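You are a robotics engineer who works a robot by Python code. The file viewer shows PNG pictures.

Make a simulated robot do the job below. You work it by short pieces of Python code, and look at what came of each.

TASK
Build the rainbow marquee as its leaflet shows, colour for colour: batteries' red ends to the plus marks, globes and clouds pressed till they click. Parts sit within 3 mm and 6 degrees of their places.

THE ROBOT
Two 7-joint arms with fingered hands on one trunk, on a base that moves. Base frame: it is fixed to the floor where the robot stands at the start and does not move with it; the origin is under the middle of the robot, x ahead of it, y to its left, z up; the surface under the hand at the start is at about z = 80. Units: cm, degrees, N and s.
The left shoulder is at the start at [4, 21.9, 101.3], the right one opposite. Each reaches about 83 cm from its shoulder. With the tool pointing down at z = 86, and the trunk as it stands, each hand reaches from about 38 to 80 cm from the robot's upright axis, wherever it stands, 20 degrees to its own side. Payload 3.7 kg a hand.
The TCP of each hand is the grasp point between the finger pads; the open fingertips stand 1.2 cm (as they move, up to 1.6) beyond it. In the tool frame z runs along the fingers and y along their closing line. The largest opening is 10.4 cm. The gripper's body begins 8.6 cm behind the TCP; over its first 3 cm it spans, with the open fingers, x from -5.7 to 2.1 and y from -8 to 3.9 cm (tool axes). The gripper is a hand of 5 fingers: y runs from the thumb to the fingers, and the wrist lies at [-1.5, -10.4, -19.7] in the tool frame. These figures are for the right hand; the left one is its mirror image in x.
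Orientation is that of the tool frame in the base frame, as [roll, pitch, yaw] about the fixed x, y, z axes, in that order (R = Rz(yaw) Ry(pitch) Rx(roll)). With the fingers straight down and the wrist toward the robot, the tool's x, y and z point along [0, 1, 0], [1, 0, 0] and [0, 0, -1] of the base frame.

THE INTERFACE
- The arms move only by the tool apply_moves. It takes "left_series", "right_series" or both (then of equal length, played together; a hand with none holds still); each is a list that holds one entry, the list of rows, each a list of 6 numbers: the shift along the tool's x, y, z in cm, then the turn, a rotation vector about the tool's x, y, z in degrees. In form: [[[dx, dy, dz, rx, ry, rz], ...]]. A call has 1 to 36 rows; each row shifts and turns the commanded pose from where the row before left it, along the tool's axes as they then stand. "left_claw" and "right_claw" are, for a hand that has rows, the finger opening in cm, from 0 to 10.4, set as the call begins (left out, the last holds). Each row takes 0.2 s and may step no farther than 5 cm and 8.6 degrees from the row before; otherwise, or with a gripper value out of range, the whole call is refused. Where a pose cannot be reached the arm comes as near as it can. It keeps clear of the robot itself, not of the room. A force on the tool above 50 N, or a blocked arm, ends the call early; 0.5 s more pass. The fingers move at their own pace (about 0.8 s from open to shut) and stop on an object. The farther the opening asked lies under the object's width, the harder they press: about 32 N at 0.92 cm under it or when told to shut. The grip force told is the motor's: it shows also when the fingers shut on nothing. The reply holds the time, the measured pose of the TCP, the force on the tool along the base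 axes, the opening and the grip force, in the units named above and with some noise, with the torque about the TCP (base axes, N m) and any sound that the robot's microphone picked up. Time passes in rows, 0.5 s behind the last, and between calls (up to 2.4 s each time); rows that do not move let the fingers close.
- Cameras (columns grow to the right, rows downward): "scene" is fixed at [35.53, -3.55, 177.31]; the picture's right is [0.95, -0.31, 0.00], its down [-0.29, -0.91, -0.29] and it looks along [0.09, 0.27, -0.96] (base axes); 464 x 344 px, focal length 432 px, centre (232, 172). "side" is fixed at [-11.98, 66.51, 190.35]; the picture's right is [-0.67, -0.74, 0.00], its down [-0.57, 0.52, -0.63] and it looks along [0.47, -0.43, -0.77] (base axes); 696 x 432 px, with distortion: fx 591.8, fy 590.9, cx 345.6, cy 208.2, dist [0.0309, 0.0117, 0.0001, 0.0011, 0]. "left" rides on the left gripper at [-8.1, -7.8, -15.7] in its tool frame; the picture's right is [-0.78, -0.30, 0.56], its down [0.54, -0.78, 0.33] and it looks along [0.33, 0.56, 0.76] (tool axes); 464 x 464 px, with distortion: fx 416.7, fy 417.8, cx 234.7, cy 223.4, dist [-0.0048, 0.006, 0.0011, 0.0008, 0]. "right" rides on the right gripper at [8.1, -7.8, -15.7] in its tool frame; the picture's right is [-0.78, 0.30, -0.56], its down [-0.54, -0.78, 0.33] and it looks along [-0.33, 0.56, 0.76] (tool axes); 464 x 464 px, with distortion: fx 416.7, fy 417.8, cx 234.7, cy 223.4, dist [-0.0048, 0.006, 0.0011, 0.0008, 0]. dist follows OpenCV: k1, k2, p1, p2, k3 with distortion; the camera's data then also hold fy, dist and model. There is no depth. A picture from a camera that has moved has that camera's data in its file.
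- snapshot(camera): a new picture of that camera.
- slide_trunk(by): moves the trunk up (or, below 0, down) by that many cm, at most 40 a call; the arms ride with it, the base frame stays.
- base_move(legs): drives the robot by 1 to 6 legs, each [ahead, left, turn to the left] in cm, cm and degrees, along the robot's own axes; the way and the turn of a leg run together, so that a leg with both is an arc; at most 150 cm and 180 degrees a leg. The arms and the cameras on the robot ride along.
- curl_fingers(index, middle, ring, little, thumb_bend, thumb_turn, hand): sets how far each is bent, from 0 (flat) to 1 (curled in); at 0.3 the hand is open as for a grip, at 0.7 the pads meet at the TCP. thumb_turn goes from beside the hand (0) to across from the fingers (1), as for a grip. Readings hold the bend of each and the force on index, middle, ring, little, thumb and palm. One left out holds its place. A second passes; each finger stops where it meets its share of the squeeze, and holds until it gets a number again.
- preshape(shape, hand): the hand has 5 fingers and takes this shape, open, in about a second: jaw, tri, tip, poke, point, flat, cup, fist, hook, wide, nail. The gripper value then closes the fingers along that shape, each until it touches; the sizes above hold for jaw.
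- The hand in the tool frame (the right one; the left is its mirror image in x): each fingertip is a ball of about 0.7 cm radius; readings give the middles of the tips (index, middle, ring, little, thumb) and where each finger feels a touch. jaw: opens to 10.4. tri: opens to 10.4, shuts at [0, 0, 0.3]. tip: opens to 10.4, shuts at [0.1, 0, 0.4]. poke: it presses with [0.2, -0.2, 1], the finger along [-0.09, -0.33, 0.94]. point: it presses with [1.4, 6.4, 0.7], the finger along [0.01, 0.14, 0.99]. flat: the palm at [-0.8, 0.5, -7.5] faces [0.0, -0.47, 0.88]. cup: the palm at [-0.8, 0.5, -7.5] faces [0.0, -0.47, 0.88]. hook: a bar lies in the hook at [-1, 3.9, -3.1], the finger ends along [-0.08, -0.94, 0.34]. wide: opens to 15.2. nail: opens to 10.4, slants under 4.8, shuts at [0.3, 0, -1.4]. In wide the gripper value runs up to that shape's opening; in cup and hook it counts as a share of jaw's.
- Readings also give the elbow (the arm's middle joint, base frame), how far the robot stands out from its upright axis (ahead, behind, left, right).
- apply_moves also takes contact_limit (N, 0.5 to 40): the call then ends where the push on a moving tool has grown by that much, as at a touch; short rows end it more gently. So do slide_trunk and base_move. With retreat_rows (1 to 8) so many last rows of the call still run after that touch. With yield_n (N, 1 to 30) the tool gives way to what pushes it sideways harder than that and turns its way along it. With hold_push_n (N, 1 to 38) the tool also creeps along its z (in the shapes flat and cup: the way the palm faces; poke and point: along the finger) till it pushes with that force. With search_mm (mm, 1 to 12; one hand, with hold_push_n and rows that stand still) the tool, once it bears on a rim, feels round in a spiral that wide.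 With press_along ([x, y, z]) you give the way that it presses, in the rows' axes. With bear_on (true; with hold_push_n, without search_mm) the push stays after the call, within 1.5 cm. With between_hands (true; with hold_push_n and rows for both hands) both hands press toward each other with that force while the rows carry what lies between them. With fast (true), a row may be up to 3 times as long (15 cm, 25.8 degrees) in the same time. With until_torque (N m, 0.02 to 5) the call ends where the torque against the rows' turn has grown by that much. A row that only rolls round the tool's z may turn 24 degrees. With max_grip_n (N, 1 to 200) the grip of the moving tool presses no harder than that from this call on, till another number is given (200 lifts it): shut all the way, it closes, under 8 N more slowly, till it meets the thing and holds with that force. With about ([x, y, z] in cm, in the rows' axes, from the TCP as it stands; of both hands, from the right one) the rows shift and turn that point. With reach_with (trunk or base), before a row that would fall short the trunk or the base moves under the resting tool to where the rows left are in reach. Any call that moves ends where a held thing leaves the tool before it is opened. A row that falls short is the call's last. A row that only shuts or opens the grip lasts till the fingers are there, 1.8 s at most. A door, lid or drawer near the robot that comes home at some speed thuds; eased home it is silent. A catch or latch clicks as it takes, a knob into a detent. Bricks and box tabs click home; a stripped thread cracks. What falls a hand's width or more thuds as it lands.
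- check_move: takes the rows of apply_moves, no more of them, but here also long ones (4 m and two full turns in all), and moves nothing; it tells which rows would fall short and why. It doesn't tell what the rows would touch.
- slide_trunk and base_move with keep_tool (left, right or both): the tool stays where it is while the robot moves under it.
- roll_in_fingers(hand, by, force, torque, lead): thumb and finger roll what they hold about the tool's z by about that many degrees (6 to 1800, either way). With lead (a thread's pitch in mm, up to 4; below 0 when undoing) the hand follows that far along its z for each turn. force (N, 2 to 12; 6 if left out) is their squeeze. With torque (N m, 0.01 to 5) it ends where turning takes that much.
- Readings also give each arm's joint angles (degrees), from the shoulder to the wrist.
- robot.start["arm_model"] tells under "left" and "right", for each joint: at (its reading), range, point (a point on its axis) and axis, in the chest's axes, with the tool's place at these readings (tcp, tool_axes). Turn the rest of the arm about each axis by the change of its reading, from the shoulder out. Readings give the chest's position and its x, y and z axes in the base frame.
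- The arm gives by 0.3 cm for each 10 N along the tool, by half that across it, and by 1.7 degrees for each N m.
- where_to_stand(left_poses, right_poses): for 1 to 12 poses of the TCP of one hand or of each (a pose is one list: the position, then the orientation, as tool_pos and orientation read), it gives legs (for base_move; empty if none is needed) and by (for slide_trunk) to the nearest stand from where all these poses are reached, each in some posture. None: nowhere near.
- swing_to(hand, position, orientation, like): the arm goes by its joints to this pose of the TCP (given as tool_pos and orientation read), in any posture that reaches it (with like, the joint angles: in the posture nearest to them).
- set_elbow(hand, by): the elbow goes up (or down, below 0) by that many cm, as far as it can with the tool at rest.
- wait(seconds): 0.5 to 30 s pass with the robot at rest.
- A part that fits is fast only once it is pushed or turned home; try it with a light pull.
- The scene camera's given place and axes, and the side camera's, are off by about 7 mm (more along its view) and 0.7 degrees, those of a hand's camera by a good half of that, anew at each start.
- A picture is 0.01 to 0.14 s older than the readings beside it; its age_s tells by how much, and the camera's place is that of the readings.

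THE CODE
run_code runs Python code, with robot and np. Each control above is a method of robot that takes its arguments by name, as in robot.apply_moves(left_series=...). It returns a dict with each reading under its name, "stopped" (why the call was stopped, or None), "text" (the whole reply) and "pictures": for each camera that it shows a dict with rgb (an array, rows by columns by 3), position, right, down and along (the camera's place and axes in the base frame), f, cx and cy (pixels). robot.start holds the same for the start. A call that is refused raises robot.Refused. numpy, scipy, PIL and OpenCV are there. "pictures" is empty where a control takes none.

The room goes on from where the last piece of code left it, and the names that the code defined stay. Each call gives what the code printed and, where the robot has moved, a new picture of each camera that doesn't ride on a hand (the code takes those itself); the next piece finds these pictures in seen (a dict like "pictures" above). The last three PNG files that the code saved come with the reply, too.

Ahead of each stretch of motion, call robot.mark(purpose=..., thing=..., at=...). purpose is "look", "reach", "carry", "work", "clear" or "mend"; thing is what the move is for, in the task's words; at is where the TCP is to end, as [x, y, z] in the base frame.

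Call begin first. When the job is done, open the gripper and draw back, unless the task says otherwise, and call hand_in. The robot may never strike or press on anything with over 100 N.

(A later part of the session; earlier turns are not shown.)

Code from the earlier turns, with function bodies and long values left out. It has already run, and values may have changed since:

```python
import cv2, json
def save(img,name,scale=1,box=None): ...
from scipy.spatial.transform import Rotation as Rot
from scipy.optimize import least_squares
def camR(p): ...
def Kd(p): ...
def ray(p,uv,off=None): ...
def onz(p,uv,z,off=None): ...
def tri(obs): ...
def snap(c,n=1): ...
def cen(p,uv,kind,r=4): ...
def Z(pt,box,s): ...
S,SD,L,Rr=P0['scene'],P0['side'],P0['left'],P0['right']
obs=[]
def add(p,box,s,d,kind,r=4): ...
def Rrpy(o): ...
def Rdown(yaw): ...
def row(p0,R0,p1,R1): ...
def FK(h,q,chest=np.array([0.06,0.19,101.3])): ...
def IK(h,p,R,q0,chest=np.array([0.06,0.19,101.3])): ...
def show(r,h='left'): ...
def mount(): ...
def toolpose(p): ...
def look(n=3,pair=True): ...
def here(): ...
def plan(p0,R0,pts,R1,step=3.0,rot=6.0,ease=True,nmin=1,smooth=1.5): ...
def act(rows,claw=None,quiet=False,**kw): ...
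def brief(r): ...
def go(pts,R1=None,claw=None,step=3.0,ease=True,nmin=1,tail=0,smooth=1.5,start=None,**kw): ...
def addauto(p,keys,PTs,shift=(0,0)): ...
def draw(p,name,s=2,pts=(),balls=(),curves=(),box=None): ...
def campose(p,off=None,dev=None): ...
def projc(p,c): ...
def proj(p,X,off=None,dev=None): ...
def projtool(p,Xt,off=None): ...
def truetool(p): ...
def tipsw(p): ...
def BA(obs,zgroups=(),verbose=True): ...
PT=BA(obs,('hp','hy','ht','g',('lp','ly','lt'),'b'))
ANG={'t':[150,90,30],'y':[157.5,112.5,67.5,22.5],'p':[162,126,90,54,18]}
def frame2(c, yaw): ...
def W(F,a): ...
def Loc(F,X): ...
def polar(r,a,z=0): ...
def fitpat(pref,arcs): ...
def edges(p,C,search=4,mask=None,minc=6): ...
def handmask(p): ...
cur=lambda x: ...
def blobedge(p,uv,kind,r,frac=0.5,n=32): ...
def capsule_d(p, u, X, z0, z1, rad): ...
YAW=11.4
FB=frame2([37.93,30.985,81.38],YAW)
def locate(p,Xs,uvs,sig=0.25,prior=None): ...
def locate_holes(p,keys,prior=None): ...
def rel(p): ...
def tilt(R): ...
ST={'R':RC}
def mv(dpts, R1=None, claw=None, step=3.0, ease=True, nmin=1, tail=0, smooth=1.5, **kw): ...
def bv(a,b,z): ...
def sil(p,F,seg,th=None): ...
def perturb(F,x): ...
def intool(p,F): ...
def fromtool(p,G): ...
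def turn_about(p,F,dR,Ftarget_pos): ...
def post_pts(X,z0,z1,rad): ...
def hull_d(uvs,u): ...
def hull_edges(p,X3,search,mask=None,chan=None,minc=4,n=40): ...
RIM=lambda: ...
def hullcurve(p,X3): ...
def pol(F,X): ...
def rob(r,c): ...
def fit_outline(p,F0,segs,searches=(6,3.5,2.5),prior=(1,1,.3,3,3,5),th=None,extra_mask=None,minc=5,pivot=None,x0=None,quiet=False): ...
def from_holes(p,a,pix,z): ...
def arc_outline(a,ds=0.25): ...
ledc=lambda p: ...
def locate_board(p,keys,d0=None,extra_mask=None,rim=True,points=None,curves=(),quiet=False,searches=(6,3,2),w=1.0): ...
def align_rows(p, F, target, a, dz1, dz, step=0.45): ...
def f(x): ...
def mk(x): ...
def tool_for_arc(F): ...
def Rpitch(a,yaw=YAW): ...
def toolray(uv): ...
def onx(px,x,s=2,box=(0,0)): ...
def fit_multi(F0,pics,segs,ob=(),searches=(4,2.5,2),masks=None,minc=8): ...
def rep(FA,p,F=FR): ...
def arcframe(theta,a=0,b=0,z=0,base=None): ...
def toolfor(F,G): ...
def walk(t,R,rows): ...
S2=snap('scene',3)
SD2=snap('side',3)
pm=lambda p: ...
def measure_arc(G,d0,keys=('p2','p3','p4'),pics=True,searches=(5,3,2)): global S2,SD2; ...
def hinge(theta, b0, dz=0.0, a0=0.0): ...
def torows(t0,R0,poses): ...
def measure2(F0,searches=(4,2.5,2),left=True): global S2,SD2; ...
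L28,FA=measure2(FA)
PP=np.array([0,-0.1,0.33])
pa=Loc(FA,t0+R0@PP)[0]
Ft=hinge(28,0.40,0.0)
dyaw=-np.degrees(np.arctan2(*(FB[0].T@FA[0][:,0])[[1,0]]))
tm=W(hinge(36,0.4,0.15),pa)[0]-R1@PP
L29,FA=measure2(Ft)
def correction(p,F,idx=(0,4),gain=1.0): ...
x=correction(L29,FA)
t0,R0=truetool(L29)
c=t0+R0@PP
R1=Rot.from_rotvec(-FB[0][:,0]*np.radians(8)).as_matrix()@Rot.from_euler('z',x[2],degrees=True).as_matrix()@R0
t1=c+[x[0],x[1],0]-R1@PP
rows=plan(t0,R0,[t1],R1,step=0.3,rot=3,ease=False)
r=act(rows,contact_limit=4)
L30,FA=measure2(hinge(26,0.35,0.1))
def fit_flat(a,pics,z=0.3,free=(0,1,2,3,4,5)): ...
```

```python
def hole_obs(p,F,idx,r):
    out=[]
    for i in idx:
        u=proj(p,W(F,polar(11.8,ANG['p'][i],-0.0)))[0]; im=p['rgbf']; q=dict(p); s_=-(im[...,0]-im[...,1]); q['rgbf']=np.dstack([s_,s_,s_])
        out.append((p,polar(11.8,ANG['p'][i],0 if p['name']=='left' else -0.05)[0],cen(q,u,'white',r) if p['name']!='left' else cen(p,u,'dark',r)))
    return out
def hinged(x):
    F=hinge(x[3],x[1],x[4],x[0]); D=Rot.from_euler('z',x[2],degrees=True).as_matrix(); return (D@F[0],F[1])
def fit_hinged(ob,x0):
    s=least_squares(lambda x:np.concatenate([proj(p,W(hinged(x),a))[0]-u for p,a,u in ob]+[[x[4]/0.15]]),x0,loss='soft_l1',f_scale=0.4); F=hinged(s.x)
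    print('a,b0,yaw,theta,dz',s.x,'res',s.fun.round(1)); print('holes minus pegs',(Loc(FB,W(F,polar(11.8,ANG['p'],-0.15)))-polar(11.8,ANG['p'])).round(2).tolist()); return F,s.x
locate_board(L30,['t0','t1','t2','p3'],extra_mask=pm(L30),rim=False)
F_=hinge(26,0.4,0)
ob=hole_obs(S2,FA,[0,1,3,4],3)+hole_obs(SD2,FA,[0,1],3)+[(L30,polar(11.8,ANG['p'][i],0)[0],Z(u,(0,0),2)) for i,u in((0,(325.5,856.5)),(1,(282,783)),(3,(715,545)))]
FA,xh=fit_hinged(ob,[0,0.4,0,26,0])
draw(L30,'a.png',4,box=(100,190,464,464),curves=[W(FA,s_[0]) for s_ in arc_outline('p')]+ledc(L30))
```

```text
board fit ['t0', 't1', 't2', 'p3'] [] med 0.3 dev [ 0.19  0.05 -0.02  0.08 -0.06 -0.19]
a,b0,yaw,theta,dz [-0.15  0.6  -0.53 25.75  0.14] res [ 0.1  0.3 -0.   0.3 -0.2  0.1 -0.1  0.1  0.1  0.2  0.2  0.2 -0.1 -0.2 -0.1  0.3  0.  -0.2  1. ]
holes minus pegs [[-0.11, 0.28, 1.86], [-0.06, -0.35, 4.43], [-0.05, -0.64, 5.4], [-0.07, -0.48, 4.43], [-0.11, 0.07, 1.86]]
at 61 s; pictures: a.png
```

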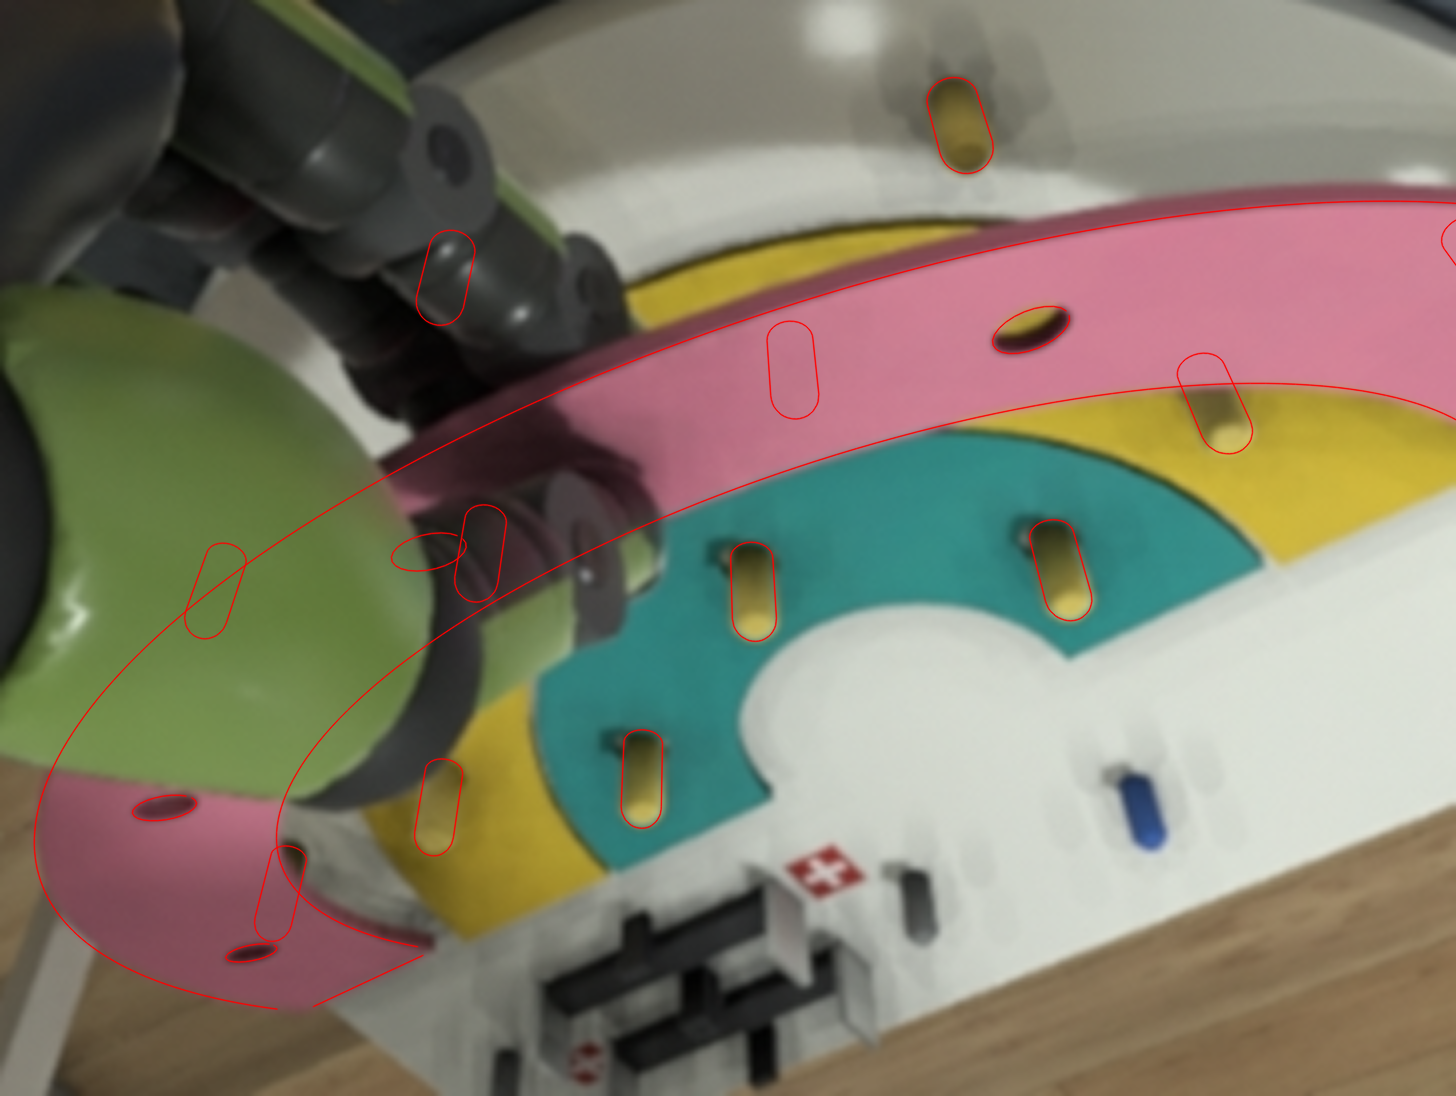

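```python
def pinch_at(theta,pa):
    b0=3.646-3.646*np.cos(np.radians(theta))+0.15*np.sin(np.radians(theta)); return W(hinge(theta,b0,0.05),pa)[0]
t0,R0=truetool(L30); pa=Loc(FA,t0+R0@PP)[0]; print(pa)
Ry=Rot.from_euler('z',0.5,degrees=True).as_matrix()@R0
pit=lambda R,a:Rot.from_rotvec(-FB[0][:,0]*np.radians(a)).as_matrix()@R
poses=[(pinch_at(th_,pa)-pit(Ry,a)@PP,pit(Ry,a)) for th_,a in[(25.9,0),(25.5,0),(24.5,0),(23.3,0),(22,-0.5),(20.7,-1.5),(19.5,-3)]]
rows=torows(t0,R0,poses); print(np.array(rows).round(2))
r=act(rows,contact_limit=4); ST['R']=ST['R']@R0.T@poses[-1][1]
L31=look(3); S2=snap('scene',6); SD2=snap('side',6); locate_board(L31,['t0','t1','t2','p3'],L30['dev'],extra_mask=pm(L31),rim=False)
F_=hinge(19.5,0.26,0.05); cs=[W(F_,s_[0]) for s_ in arc_outline('p')]
draw(L31,'c.png',4,box=(100,190,464,464),curves=cs); draw(S2,'a.png',8,box=(135,85,275,230)); draw(SD2,'b.png',7,box=(225,235,385,390))
```

```text
[ 1.99 11.53 -0.13]
[[-0.05 -0.03  0.17  0.01 -0.42 -0.27]
 [-0.    0.07  0.02  0.    0.    0.  ]
 [-0.01  0.18  0.05  0.    0.    0.  ]
 [-0.01  0.22  0.06  0.    0.    0.  ]
 [-0.01  0.24  0.07 -0.5  -0.01 -0.01]
 [-0.01  0.23  0.08 -1.   -0.03 -0.02]
 [-0.01  0.21  0.08 -1.5  -0.04 -0.02]]
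t 62.6 stop None pos [49.36, 31.13, 85.52] [-126.1, -1.7, 101.7] F [-1.0, -0.2, 0.3] T [-0.01, 0.03, 0.0] w 0.01 g 10.0 [5.4, 5.0, 0.0, 0.0, 10.7, 0.0] {'left_touch': [[-0.95, -0.08, 0.32], [0.93, -0.03, 0.33], None, None, [-0.02, -0.4, 0.48]], "left joints allow a turn about the tool's z of": [40.0, -50.0]}
board fit ['t0', 't1', 't2', 'p3'] [] med 0.32 dev [ 0.11  0.02  0.03  0.06 -0.04 -0.19]
at 63 s; pictures: scene, side, c.png, a.png, b.png
```

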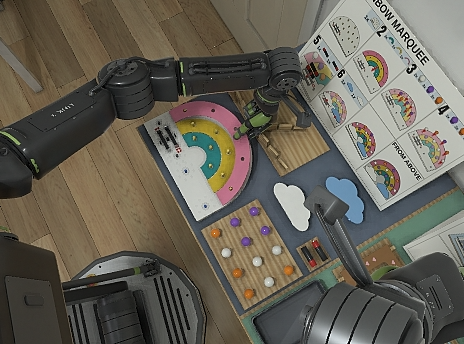

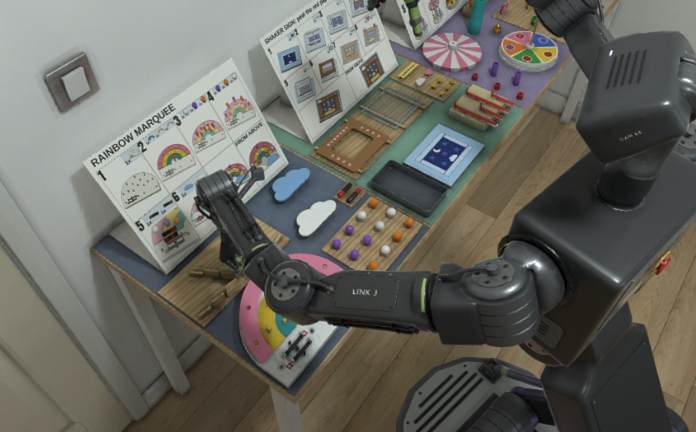

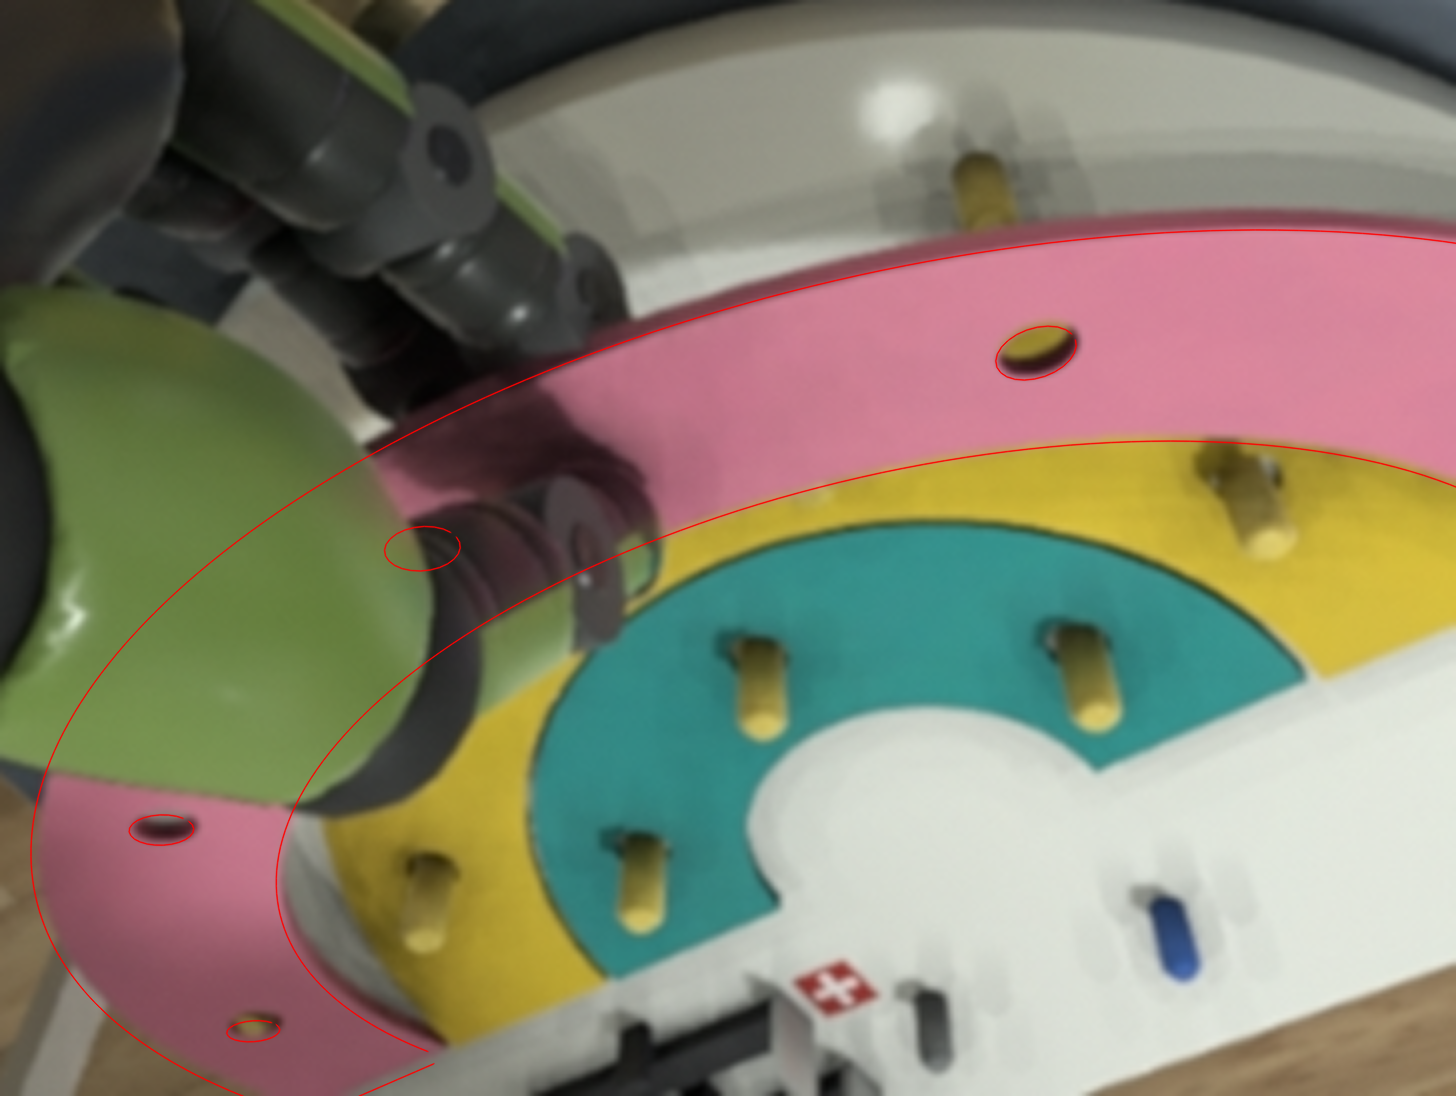

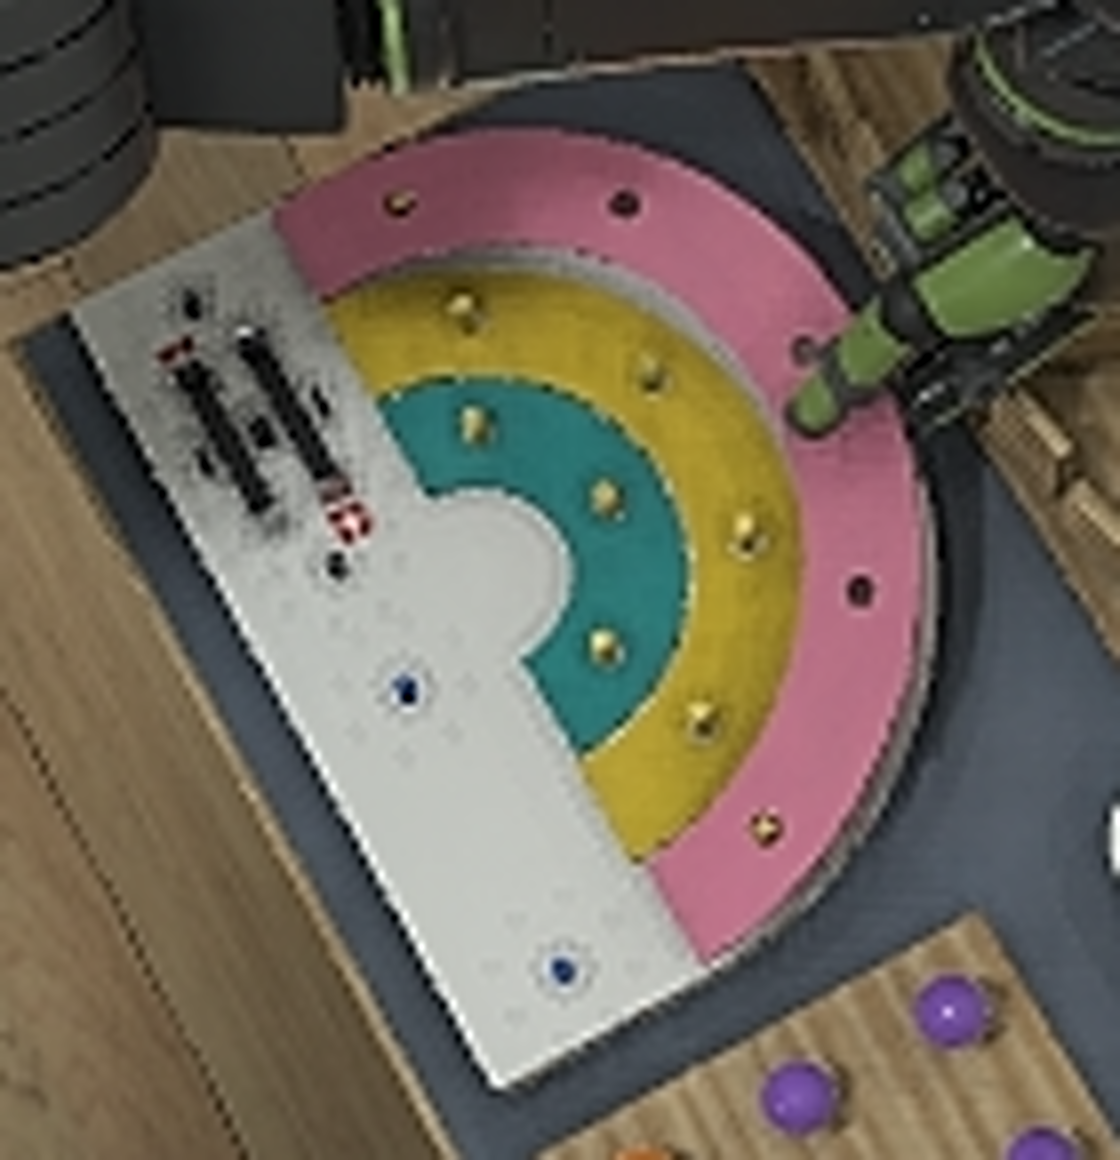

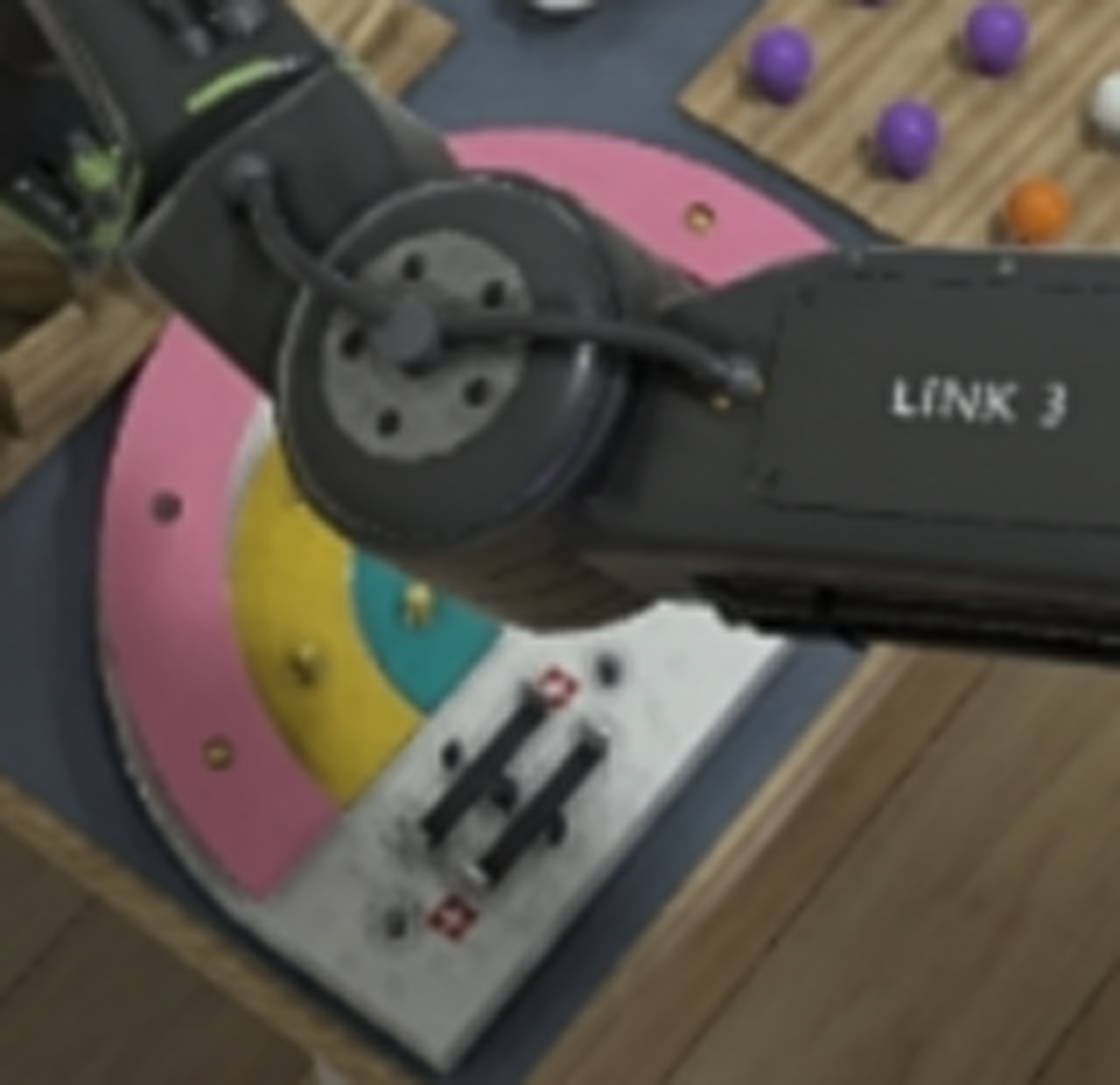

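```python
t0,R0=truetool(L31)
poses=[(pinch_at(th_,pa)-pit(R0,a)@PP,pit(R0,a)) for th_,a in[(18.5,-3),(17,-6.5),(15.5,-10),(14,-13),(13,-14.5)]]
rows=torows(t0,R0,poses)
r=act(rows,claw=0,max_grip_n=5,contact_limit=5); ST['R']=ST['R']@R0.T@poses[-1][1]
L32=look(3); S2=snap('scene',3); locate_board(L32,['t0','t1','t2'],L31['dev'],extra_mask=pm(L32),rim=False); print(Loc(FB,tipsw(L32))[[0,1,4]])
draw(L32,'c.png',2); draw(S2,'a.png',8,box=(135,85,275,230))
```

```text
t 64.1 stop None pos [49.67, 31.18, 84.5] [-140.6, -1.6, 102.4] F [0.3, -0.6, 2.1] T [0.02, 0.24, 0.04] w 0.01 g 4.8 [6.9, 3.3, 0.0, 0.0, 12.6, 0.1] {'left_touch': [[-1.13, 0.64, -0.82], [0.84, 0.15, 0.1], None, None, [-0.01, -0.69, 0.59]], "left joints allow a turn about the tool's z of": [70.0, -80.0]}
board fit ['t0', 't1', 't2'] [] med 0.43 dev [ 0.18  0.08 -0.09  0.1  -0.09 -0.14]
[[ 3.02 11.92  2.26]
 [ 1.35 11.82  2.48]
 [ 2.05 10.67  3.65]]
at 64 s; pictures: scene, side, c.png, a.png
```

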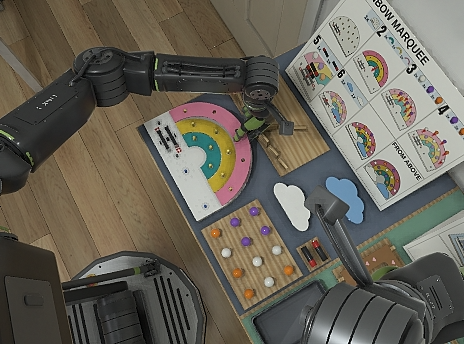

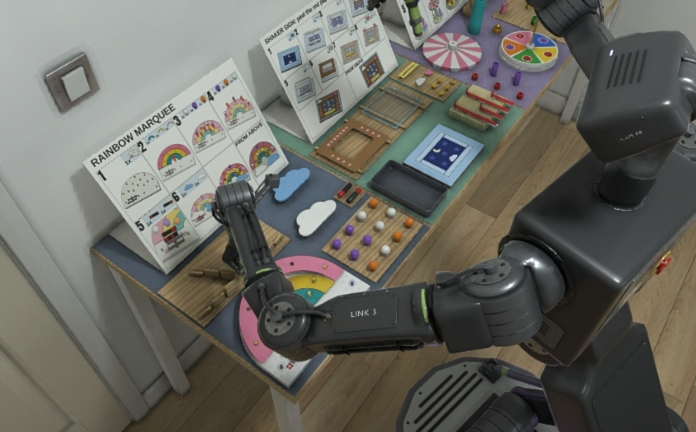

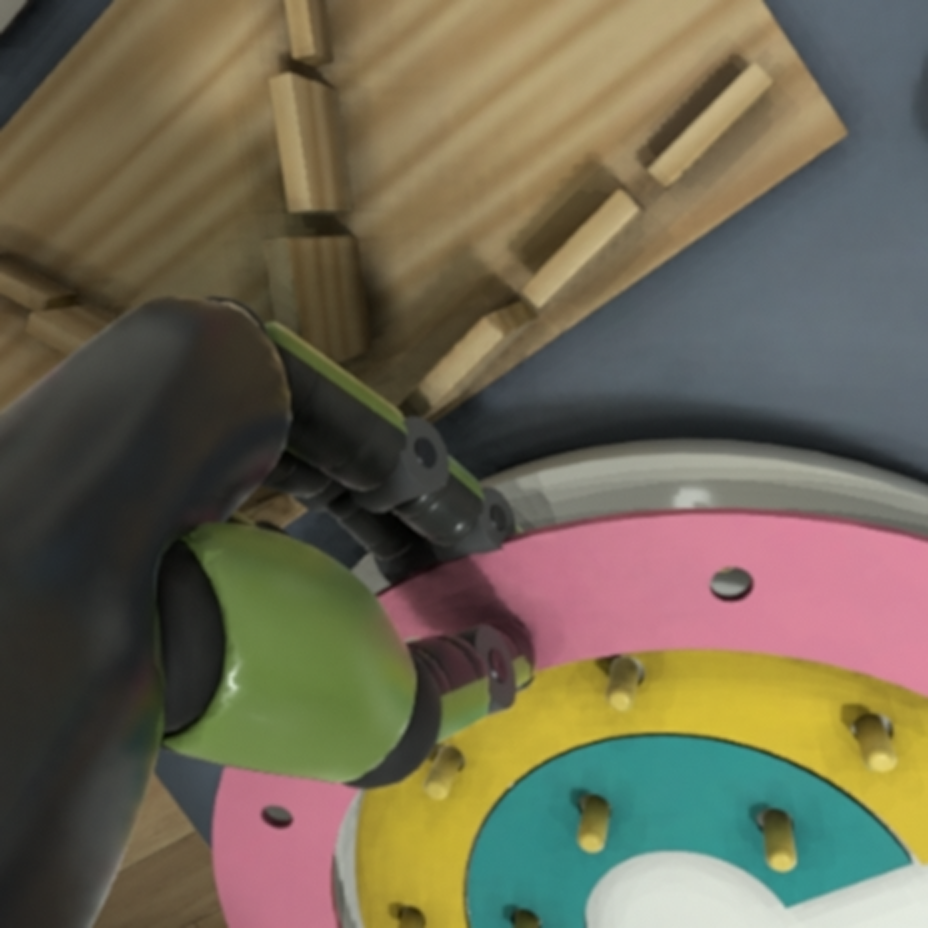

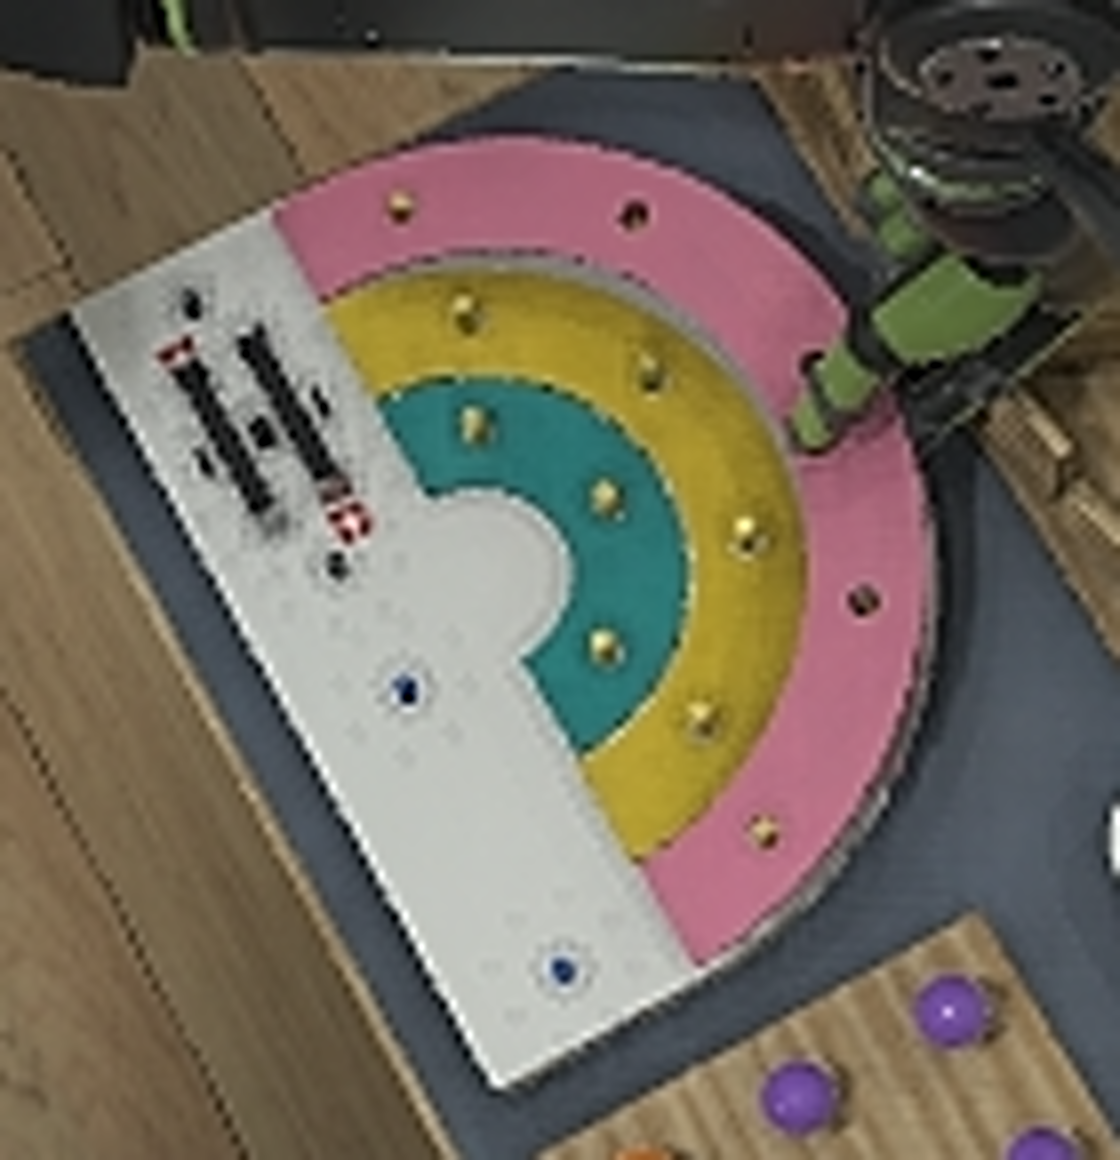

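```python
t0,R0=truetool(L32); TP=np.array([0,2.15,0.42]); c0=Loc(FB,t0+R0@TP)[0]; print(c0)
poses=[]
for u in(0.0,0.15,0.4,0.65,0.85,1.0):
    R=pit(R0,-14*u); poses.append((W(FB,c0+np.array([-1.0,1.75,0.15])*u)[0]-R@TP,R))
robot.mark(purpose='clear',thing='pink arc',at=list(poses[-1][0]))
r=act(torows(t0,R0,poses),claw=2.9); ST['R']=ST['R']@R0.T@poses[-1][1]
L33=look(3); S2=snap('scene',3); locate_board(L33,['t0','t1','t2'],L32['dev'],extra_mask=pm(L33),rim=False); print(Loc(FB,tipsw(L33))[[0,1,4]])
draw(L33,'c.png',2); draw(S2,'a.png',8,box=(135,85,275,230))
```

```text
[ 1.99 13.11  1.43]
t 66.6 stop None pos [50.61, 32.38, 84.27] [-154.8, -1.0, 103.0] F [-0.6, -0.6, -0.7] T [-0.01, -0.02, -0.01] w 2.92 g 0.0 [0.0, 0.1, 0.1, 0.0, 0.1, 0.0] {"left joints allow a turn about the tool's z of": [90.0, -100.0]}
Traceback (most recent call last):
  File "code62", line 8, in <module>
    L33=look(3); S2=snap('scene',3); locate_board(L33,['t0','t1','t2'],L32['dev'],extra_mask=pm(L33),rim=False); print(Loc(FB,tipsw(L33))[[0,1,4]])
                                     ~~~~~~~~~~~~^^^^^^^^^^^^^^^^^^^^^^^^^^^^^^^^^^^^^^^^^^^^^^^^^^^^^^^^^^^^^^
  File "code29", line 19, in locate_board
    s=least_squares(f,p['dev']); p['dev']=s.x
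  File "code29", line 18, in f
    return np.r_[rob(np.concatenate(r),c),w*(x-d0)/np.array([.12]*3+[.25]*3)]
                     ~~~~~~~~~~~~~~^^^
ValueError: need at least one array to concatenate
at 67 s; pictures: scene, side
```

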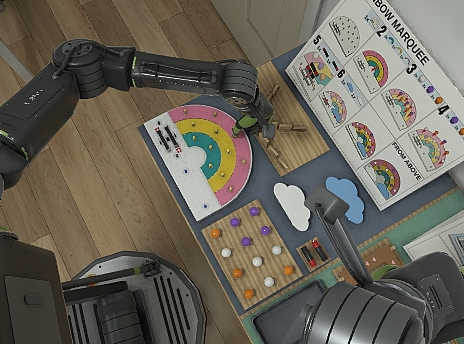

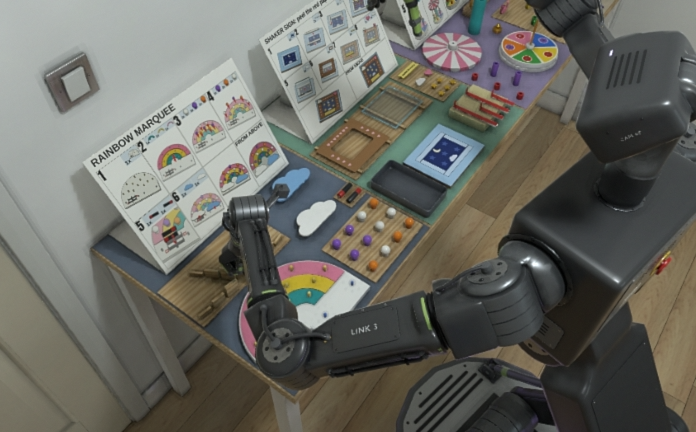

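```python
L33['dev']=L32['dev'].copy(); S2=snap('scene',6); SD2=snap('side',6)
for a in 'typ': fit_flat(a,[S2],free=(0,1,5))
draw(L33,'c.png',2); draw(S2,'a.png',8,box=(135,85,275,230)); draw(SD2,'b.png',9,box=(310,190,430,290))
```

```text
t offset [0.   0.07 0.3 ] turn [ 0.   -0.    0.27] 133 0.12
y offset [-0.01 -0.03  0.3 ] turn [-0.    0.   -0.41] 225 0.18
p offset [0.11 0.19 0.3 ] turn [ 0.   -0.   -1.51] 270 0.48
at 67 s; pictures: c.png, a.png, b.png
```

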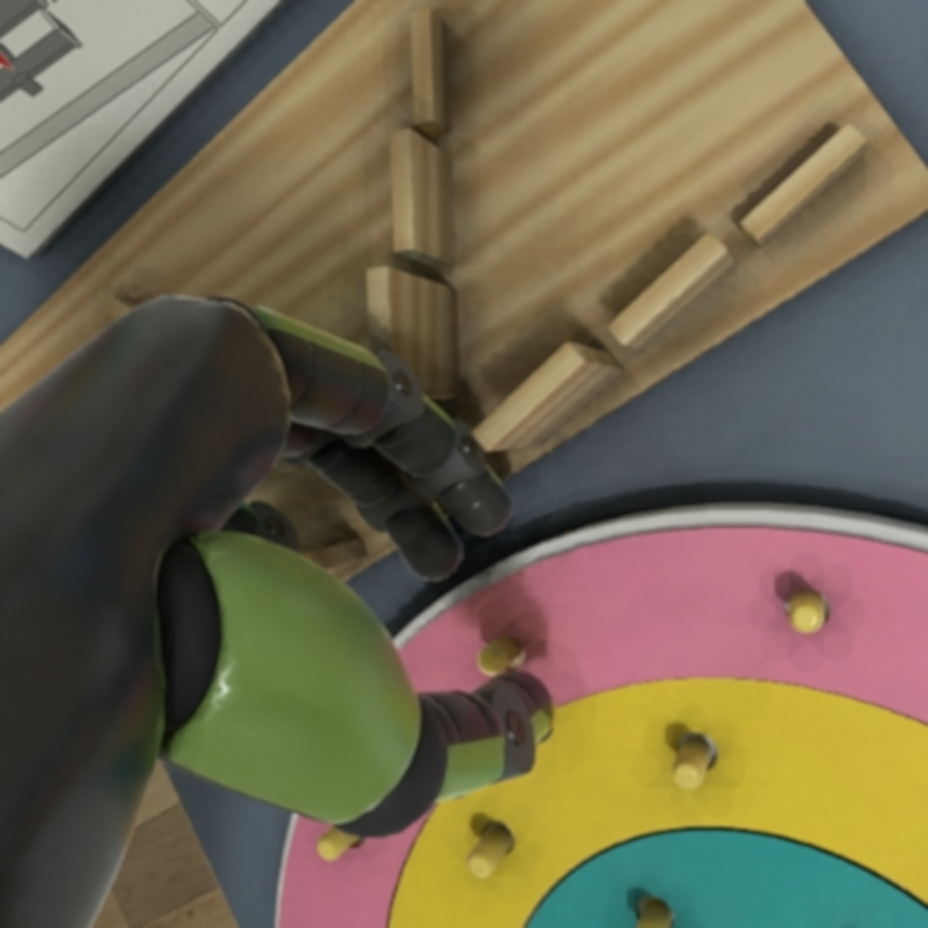

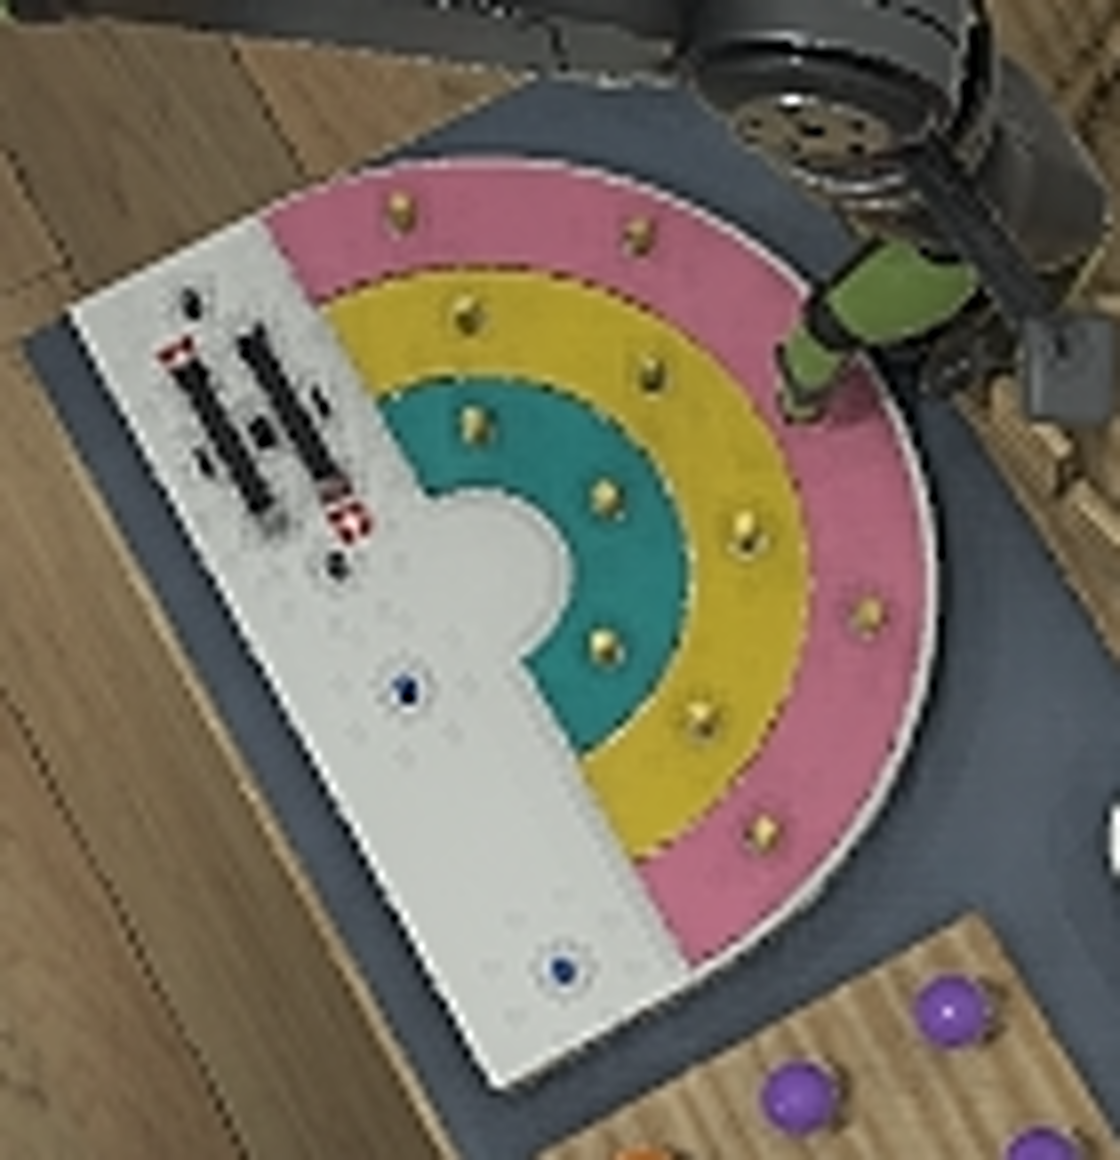

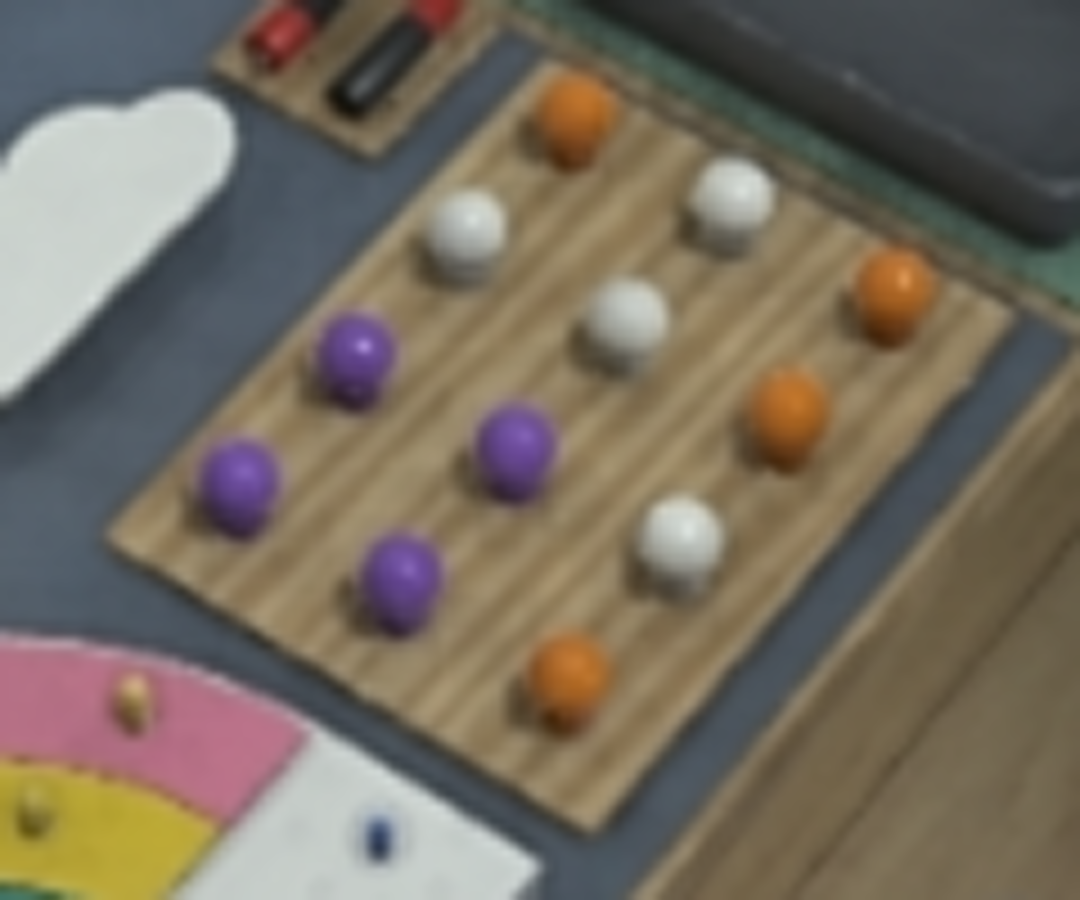

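```python
GN={'gO0':(0,0),'gW0':(1,0),'gO1':(2,0),'gO2':(3,0),'gP0':(0,1),'gP2':(1,1),'gW1':(2,1),'gW3':(3,1),'gP1':(0,2),'gP3':(1,2),'gW2':(2,2),'gO3':(3,2)}
ZG=PT['gO0'][2]
GL={k:onz(S,[o[2] for o in obs if o[0]==k and o[1] is S][0],ZG)[0] for k in GN}
for k in GN: print(k,Loc(FB,GL[k])[0],end=' ')
t0,R0=truetool(L33); tg_=GL['gO0']+[0,0,4.5]
robot.mark(purpose='reach',thing='orange globe',at=list(GL['gO0']+[0,0,0.35]))
R1=Rdown(YAW)
rows=plan(t0,ST['R'],[t0+[0,0,3.5]],ST['R'],step=1.8,ease=False)+plan(t0+[0,0,3.5],ST['R'],[t0+[-3,-4,5.2],tg_+[1,2,1.5],tg_],R1,step=3.2,smooth=3)
r=act(rows,claw=3.6); ST['R']=R1
L34=look(4); L34['dev']=np.zeros(6); print(rel(L34)[0]-tg_,tilt(rel(L34)[1]))
draw(L34,'a.png',3,balls=[(X,1.05) for X in GL.values()])
```

```text
gO0 [18.3  -4.34  0.53] gW0 [23.29 -4.39  0.53] gO1 [28.28 -4.4   0.53] gO2 [33.28 -4.42  0.53] gP0 [18.29  0.69  0.53] gP2 [23.29  0.68  0.53] gW1 [28.32  0.56  0.53] gW3 [33.25  0.61  0.53] gP1 [18.3   5.69  0.53] gP3 [23.3   5.67  0.53] gW2 [28.26  5.61  0.53] gO3 [33.28  5.61  0.53] t 70.4 stop None pos [36.92, 12.06, 86.52] [179.8, -0.4, 101.4] F [-0.3, 0.2, 0.1] T [0.01, 0.01, -0.03] w 3.39 g 0.0 [0.0, 0.0, 0.0, 0.1, 0.0, 0.1] {"left joints allow a turn about the tool's z of": [270.0, -10.0]}
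[-0.37 -0.01  0.08] [ 0.39 -0.11  0.1 ]
at 70 s; pictures: scene, side, a.png
```

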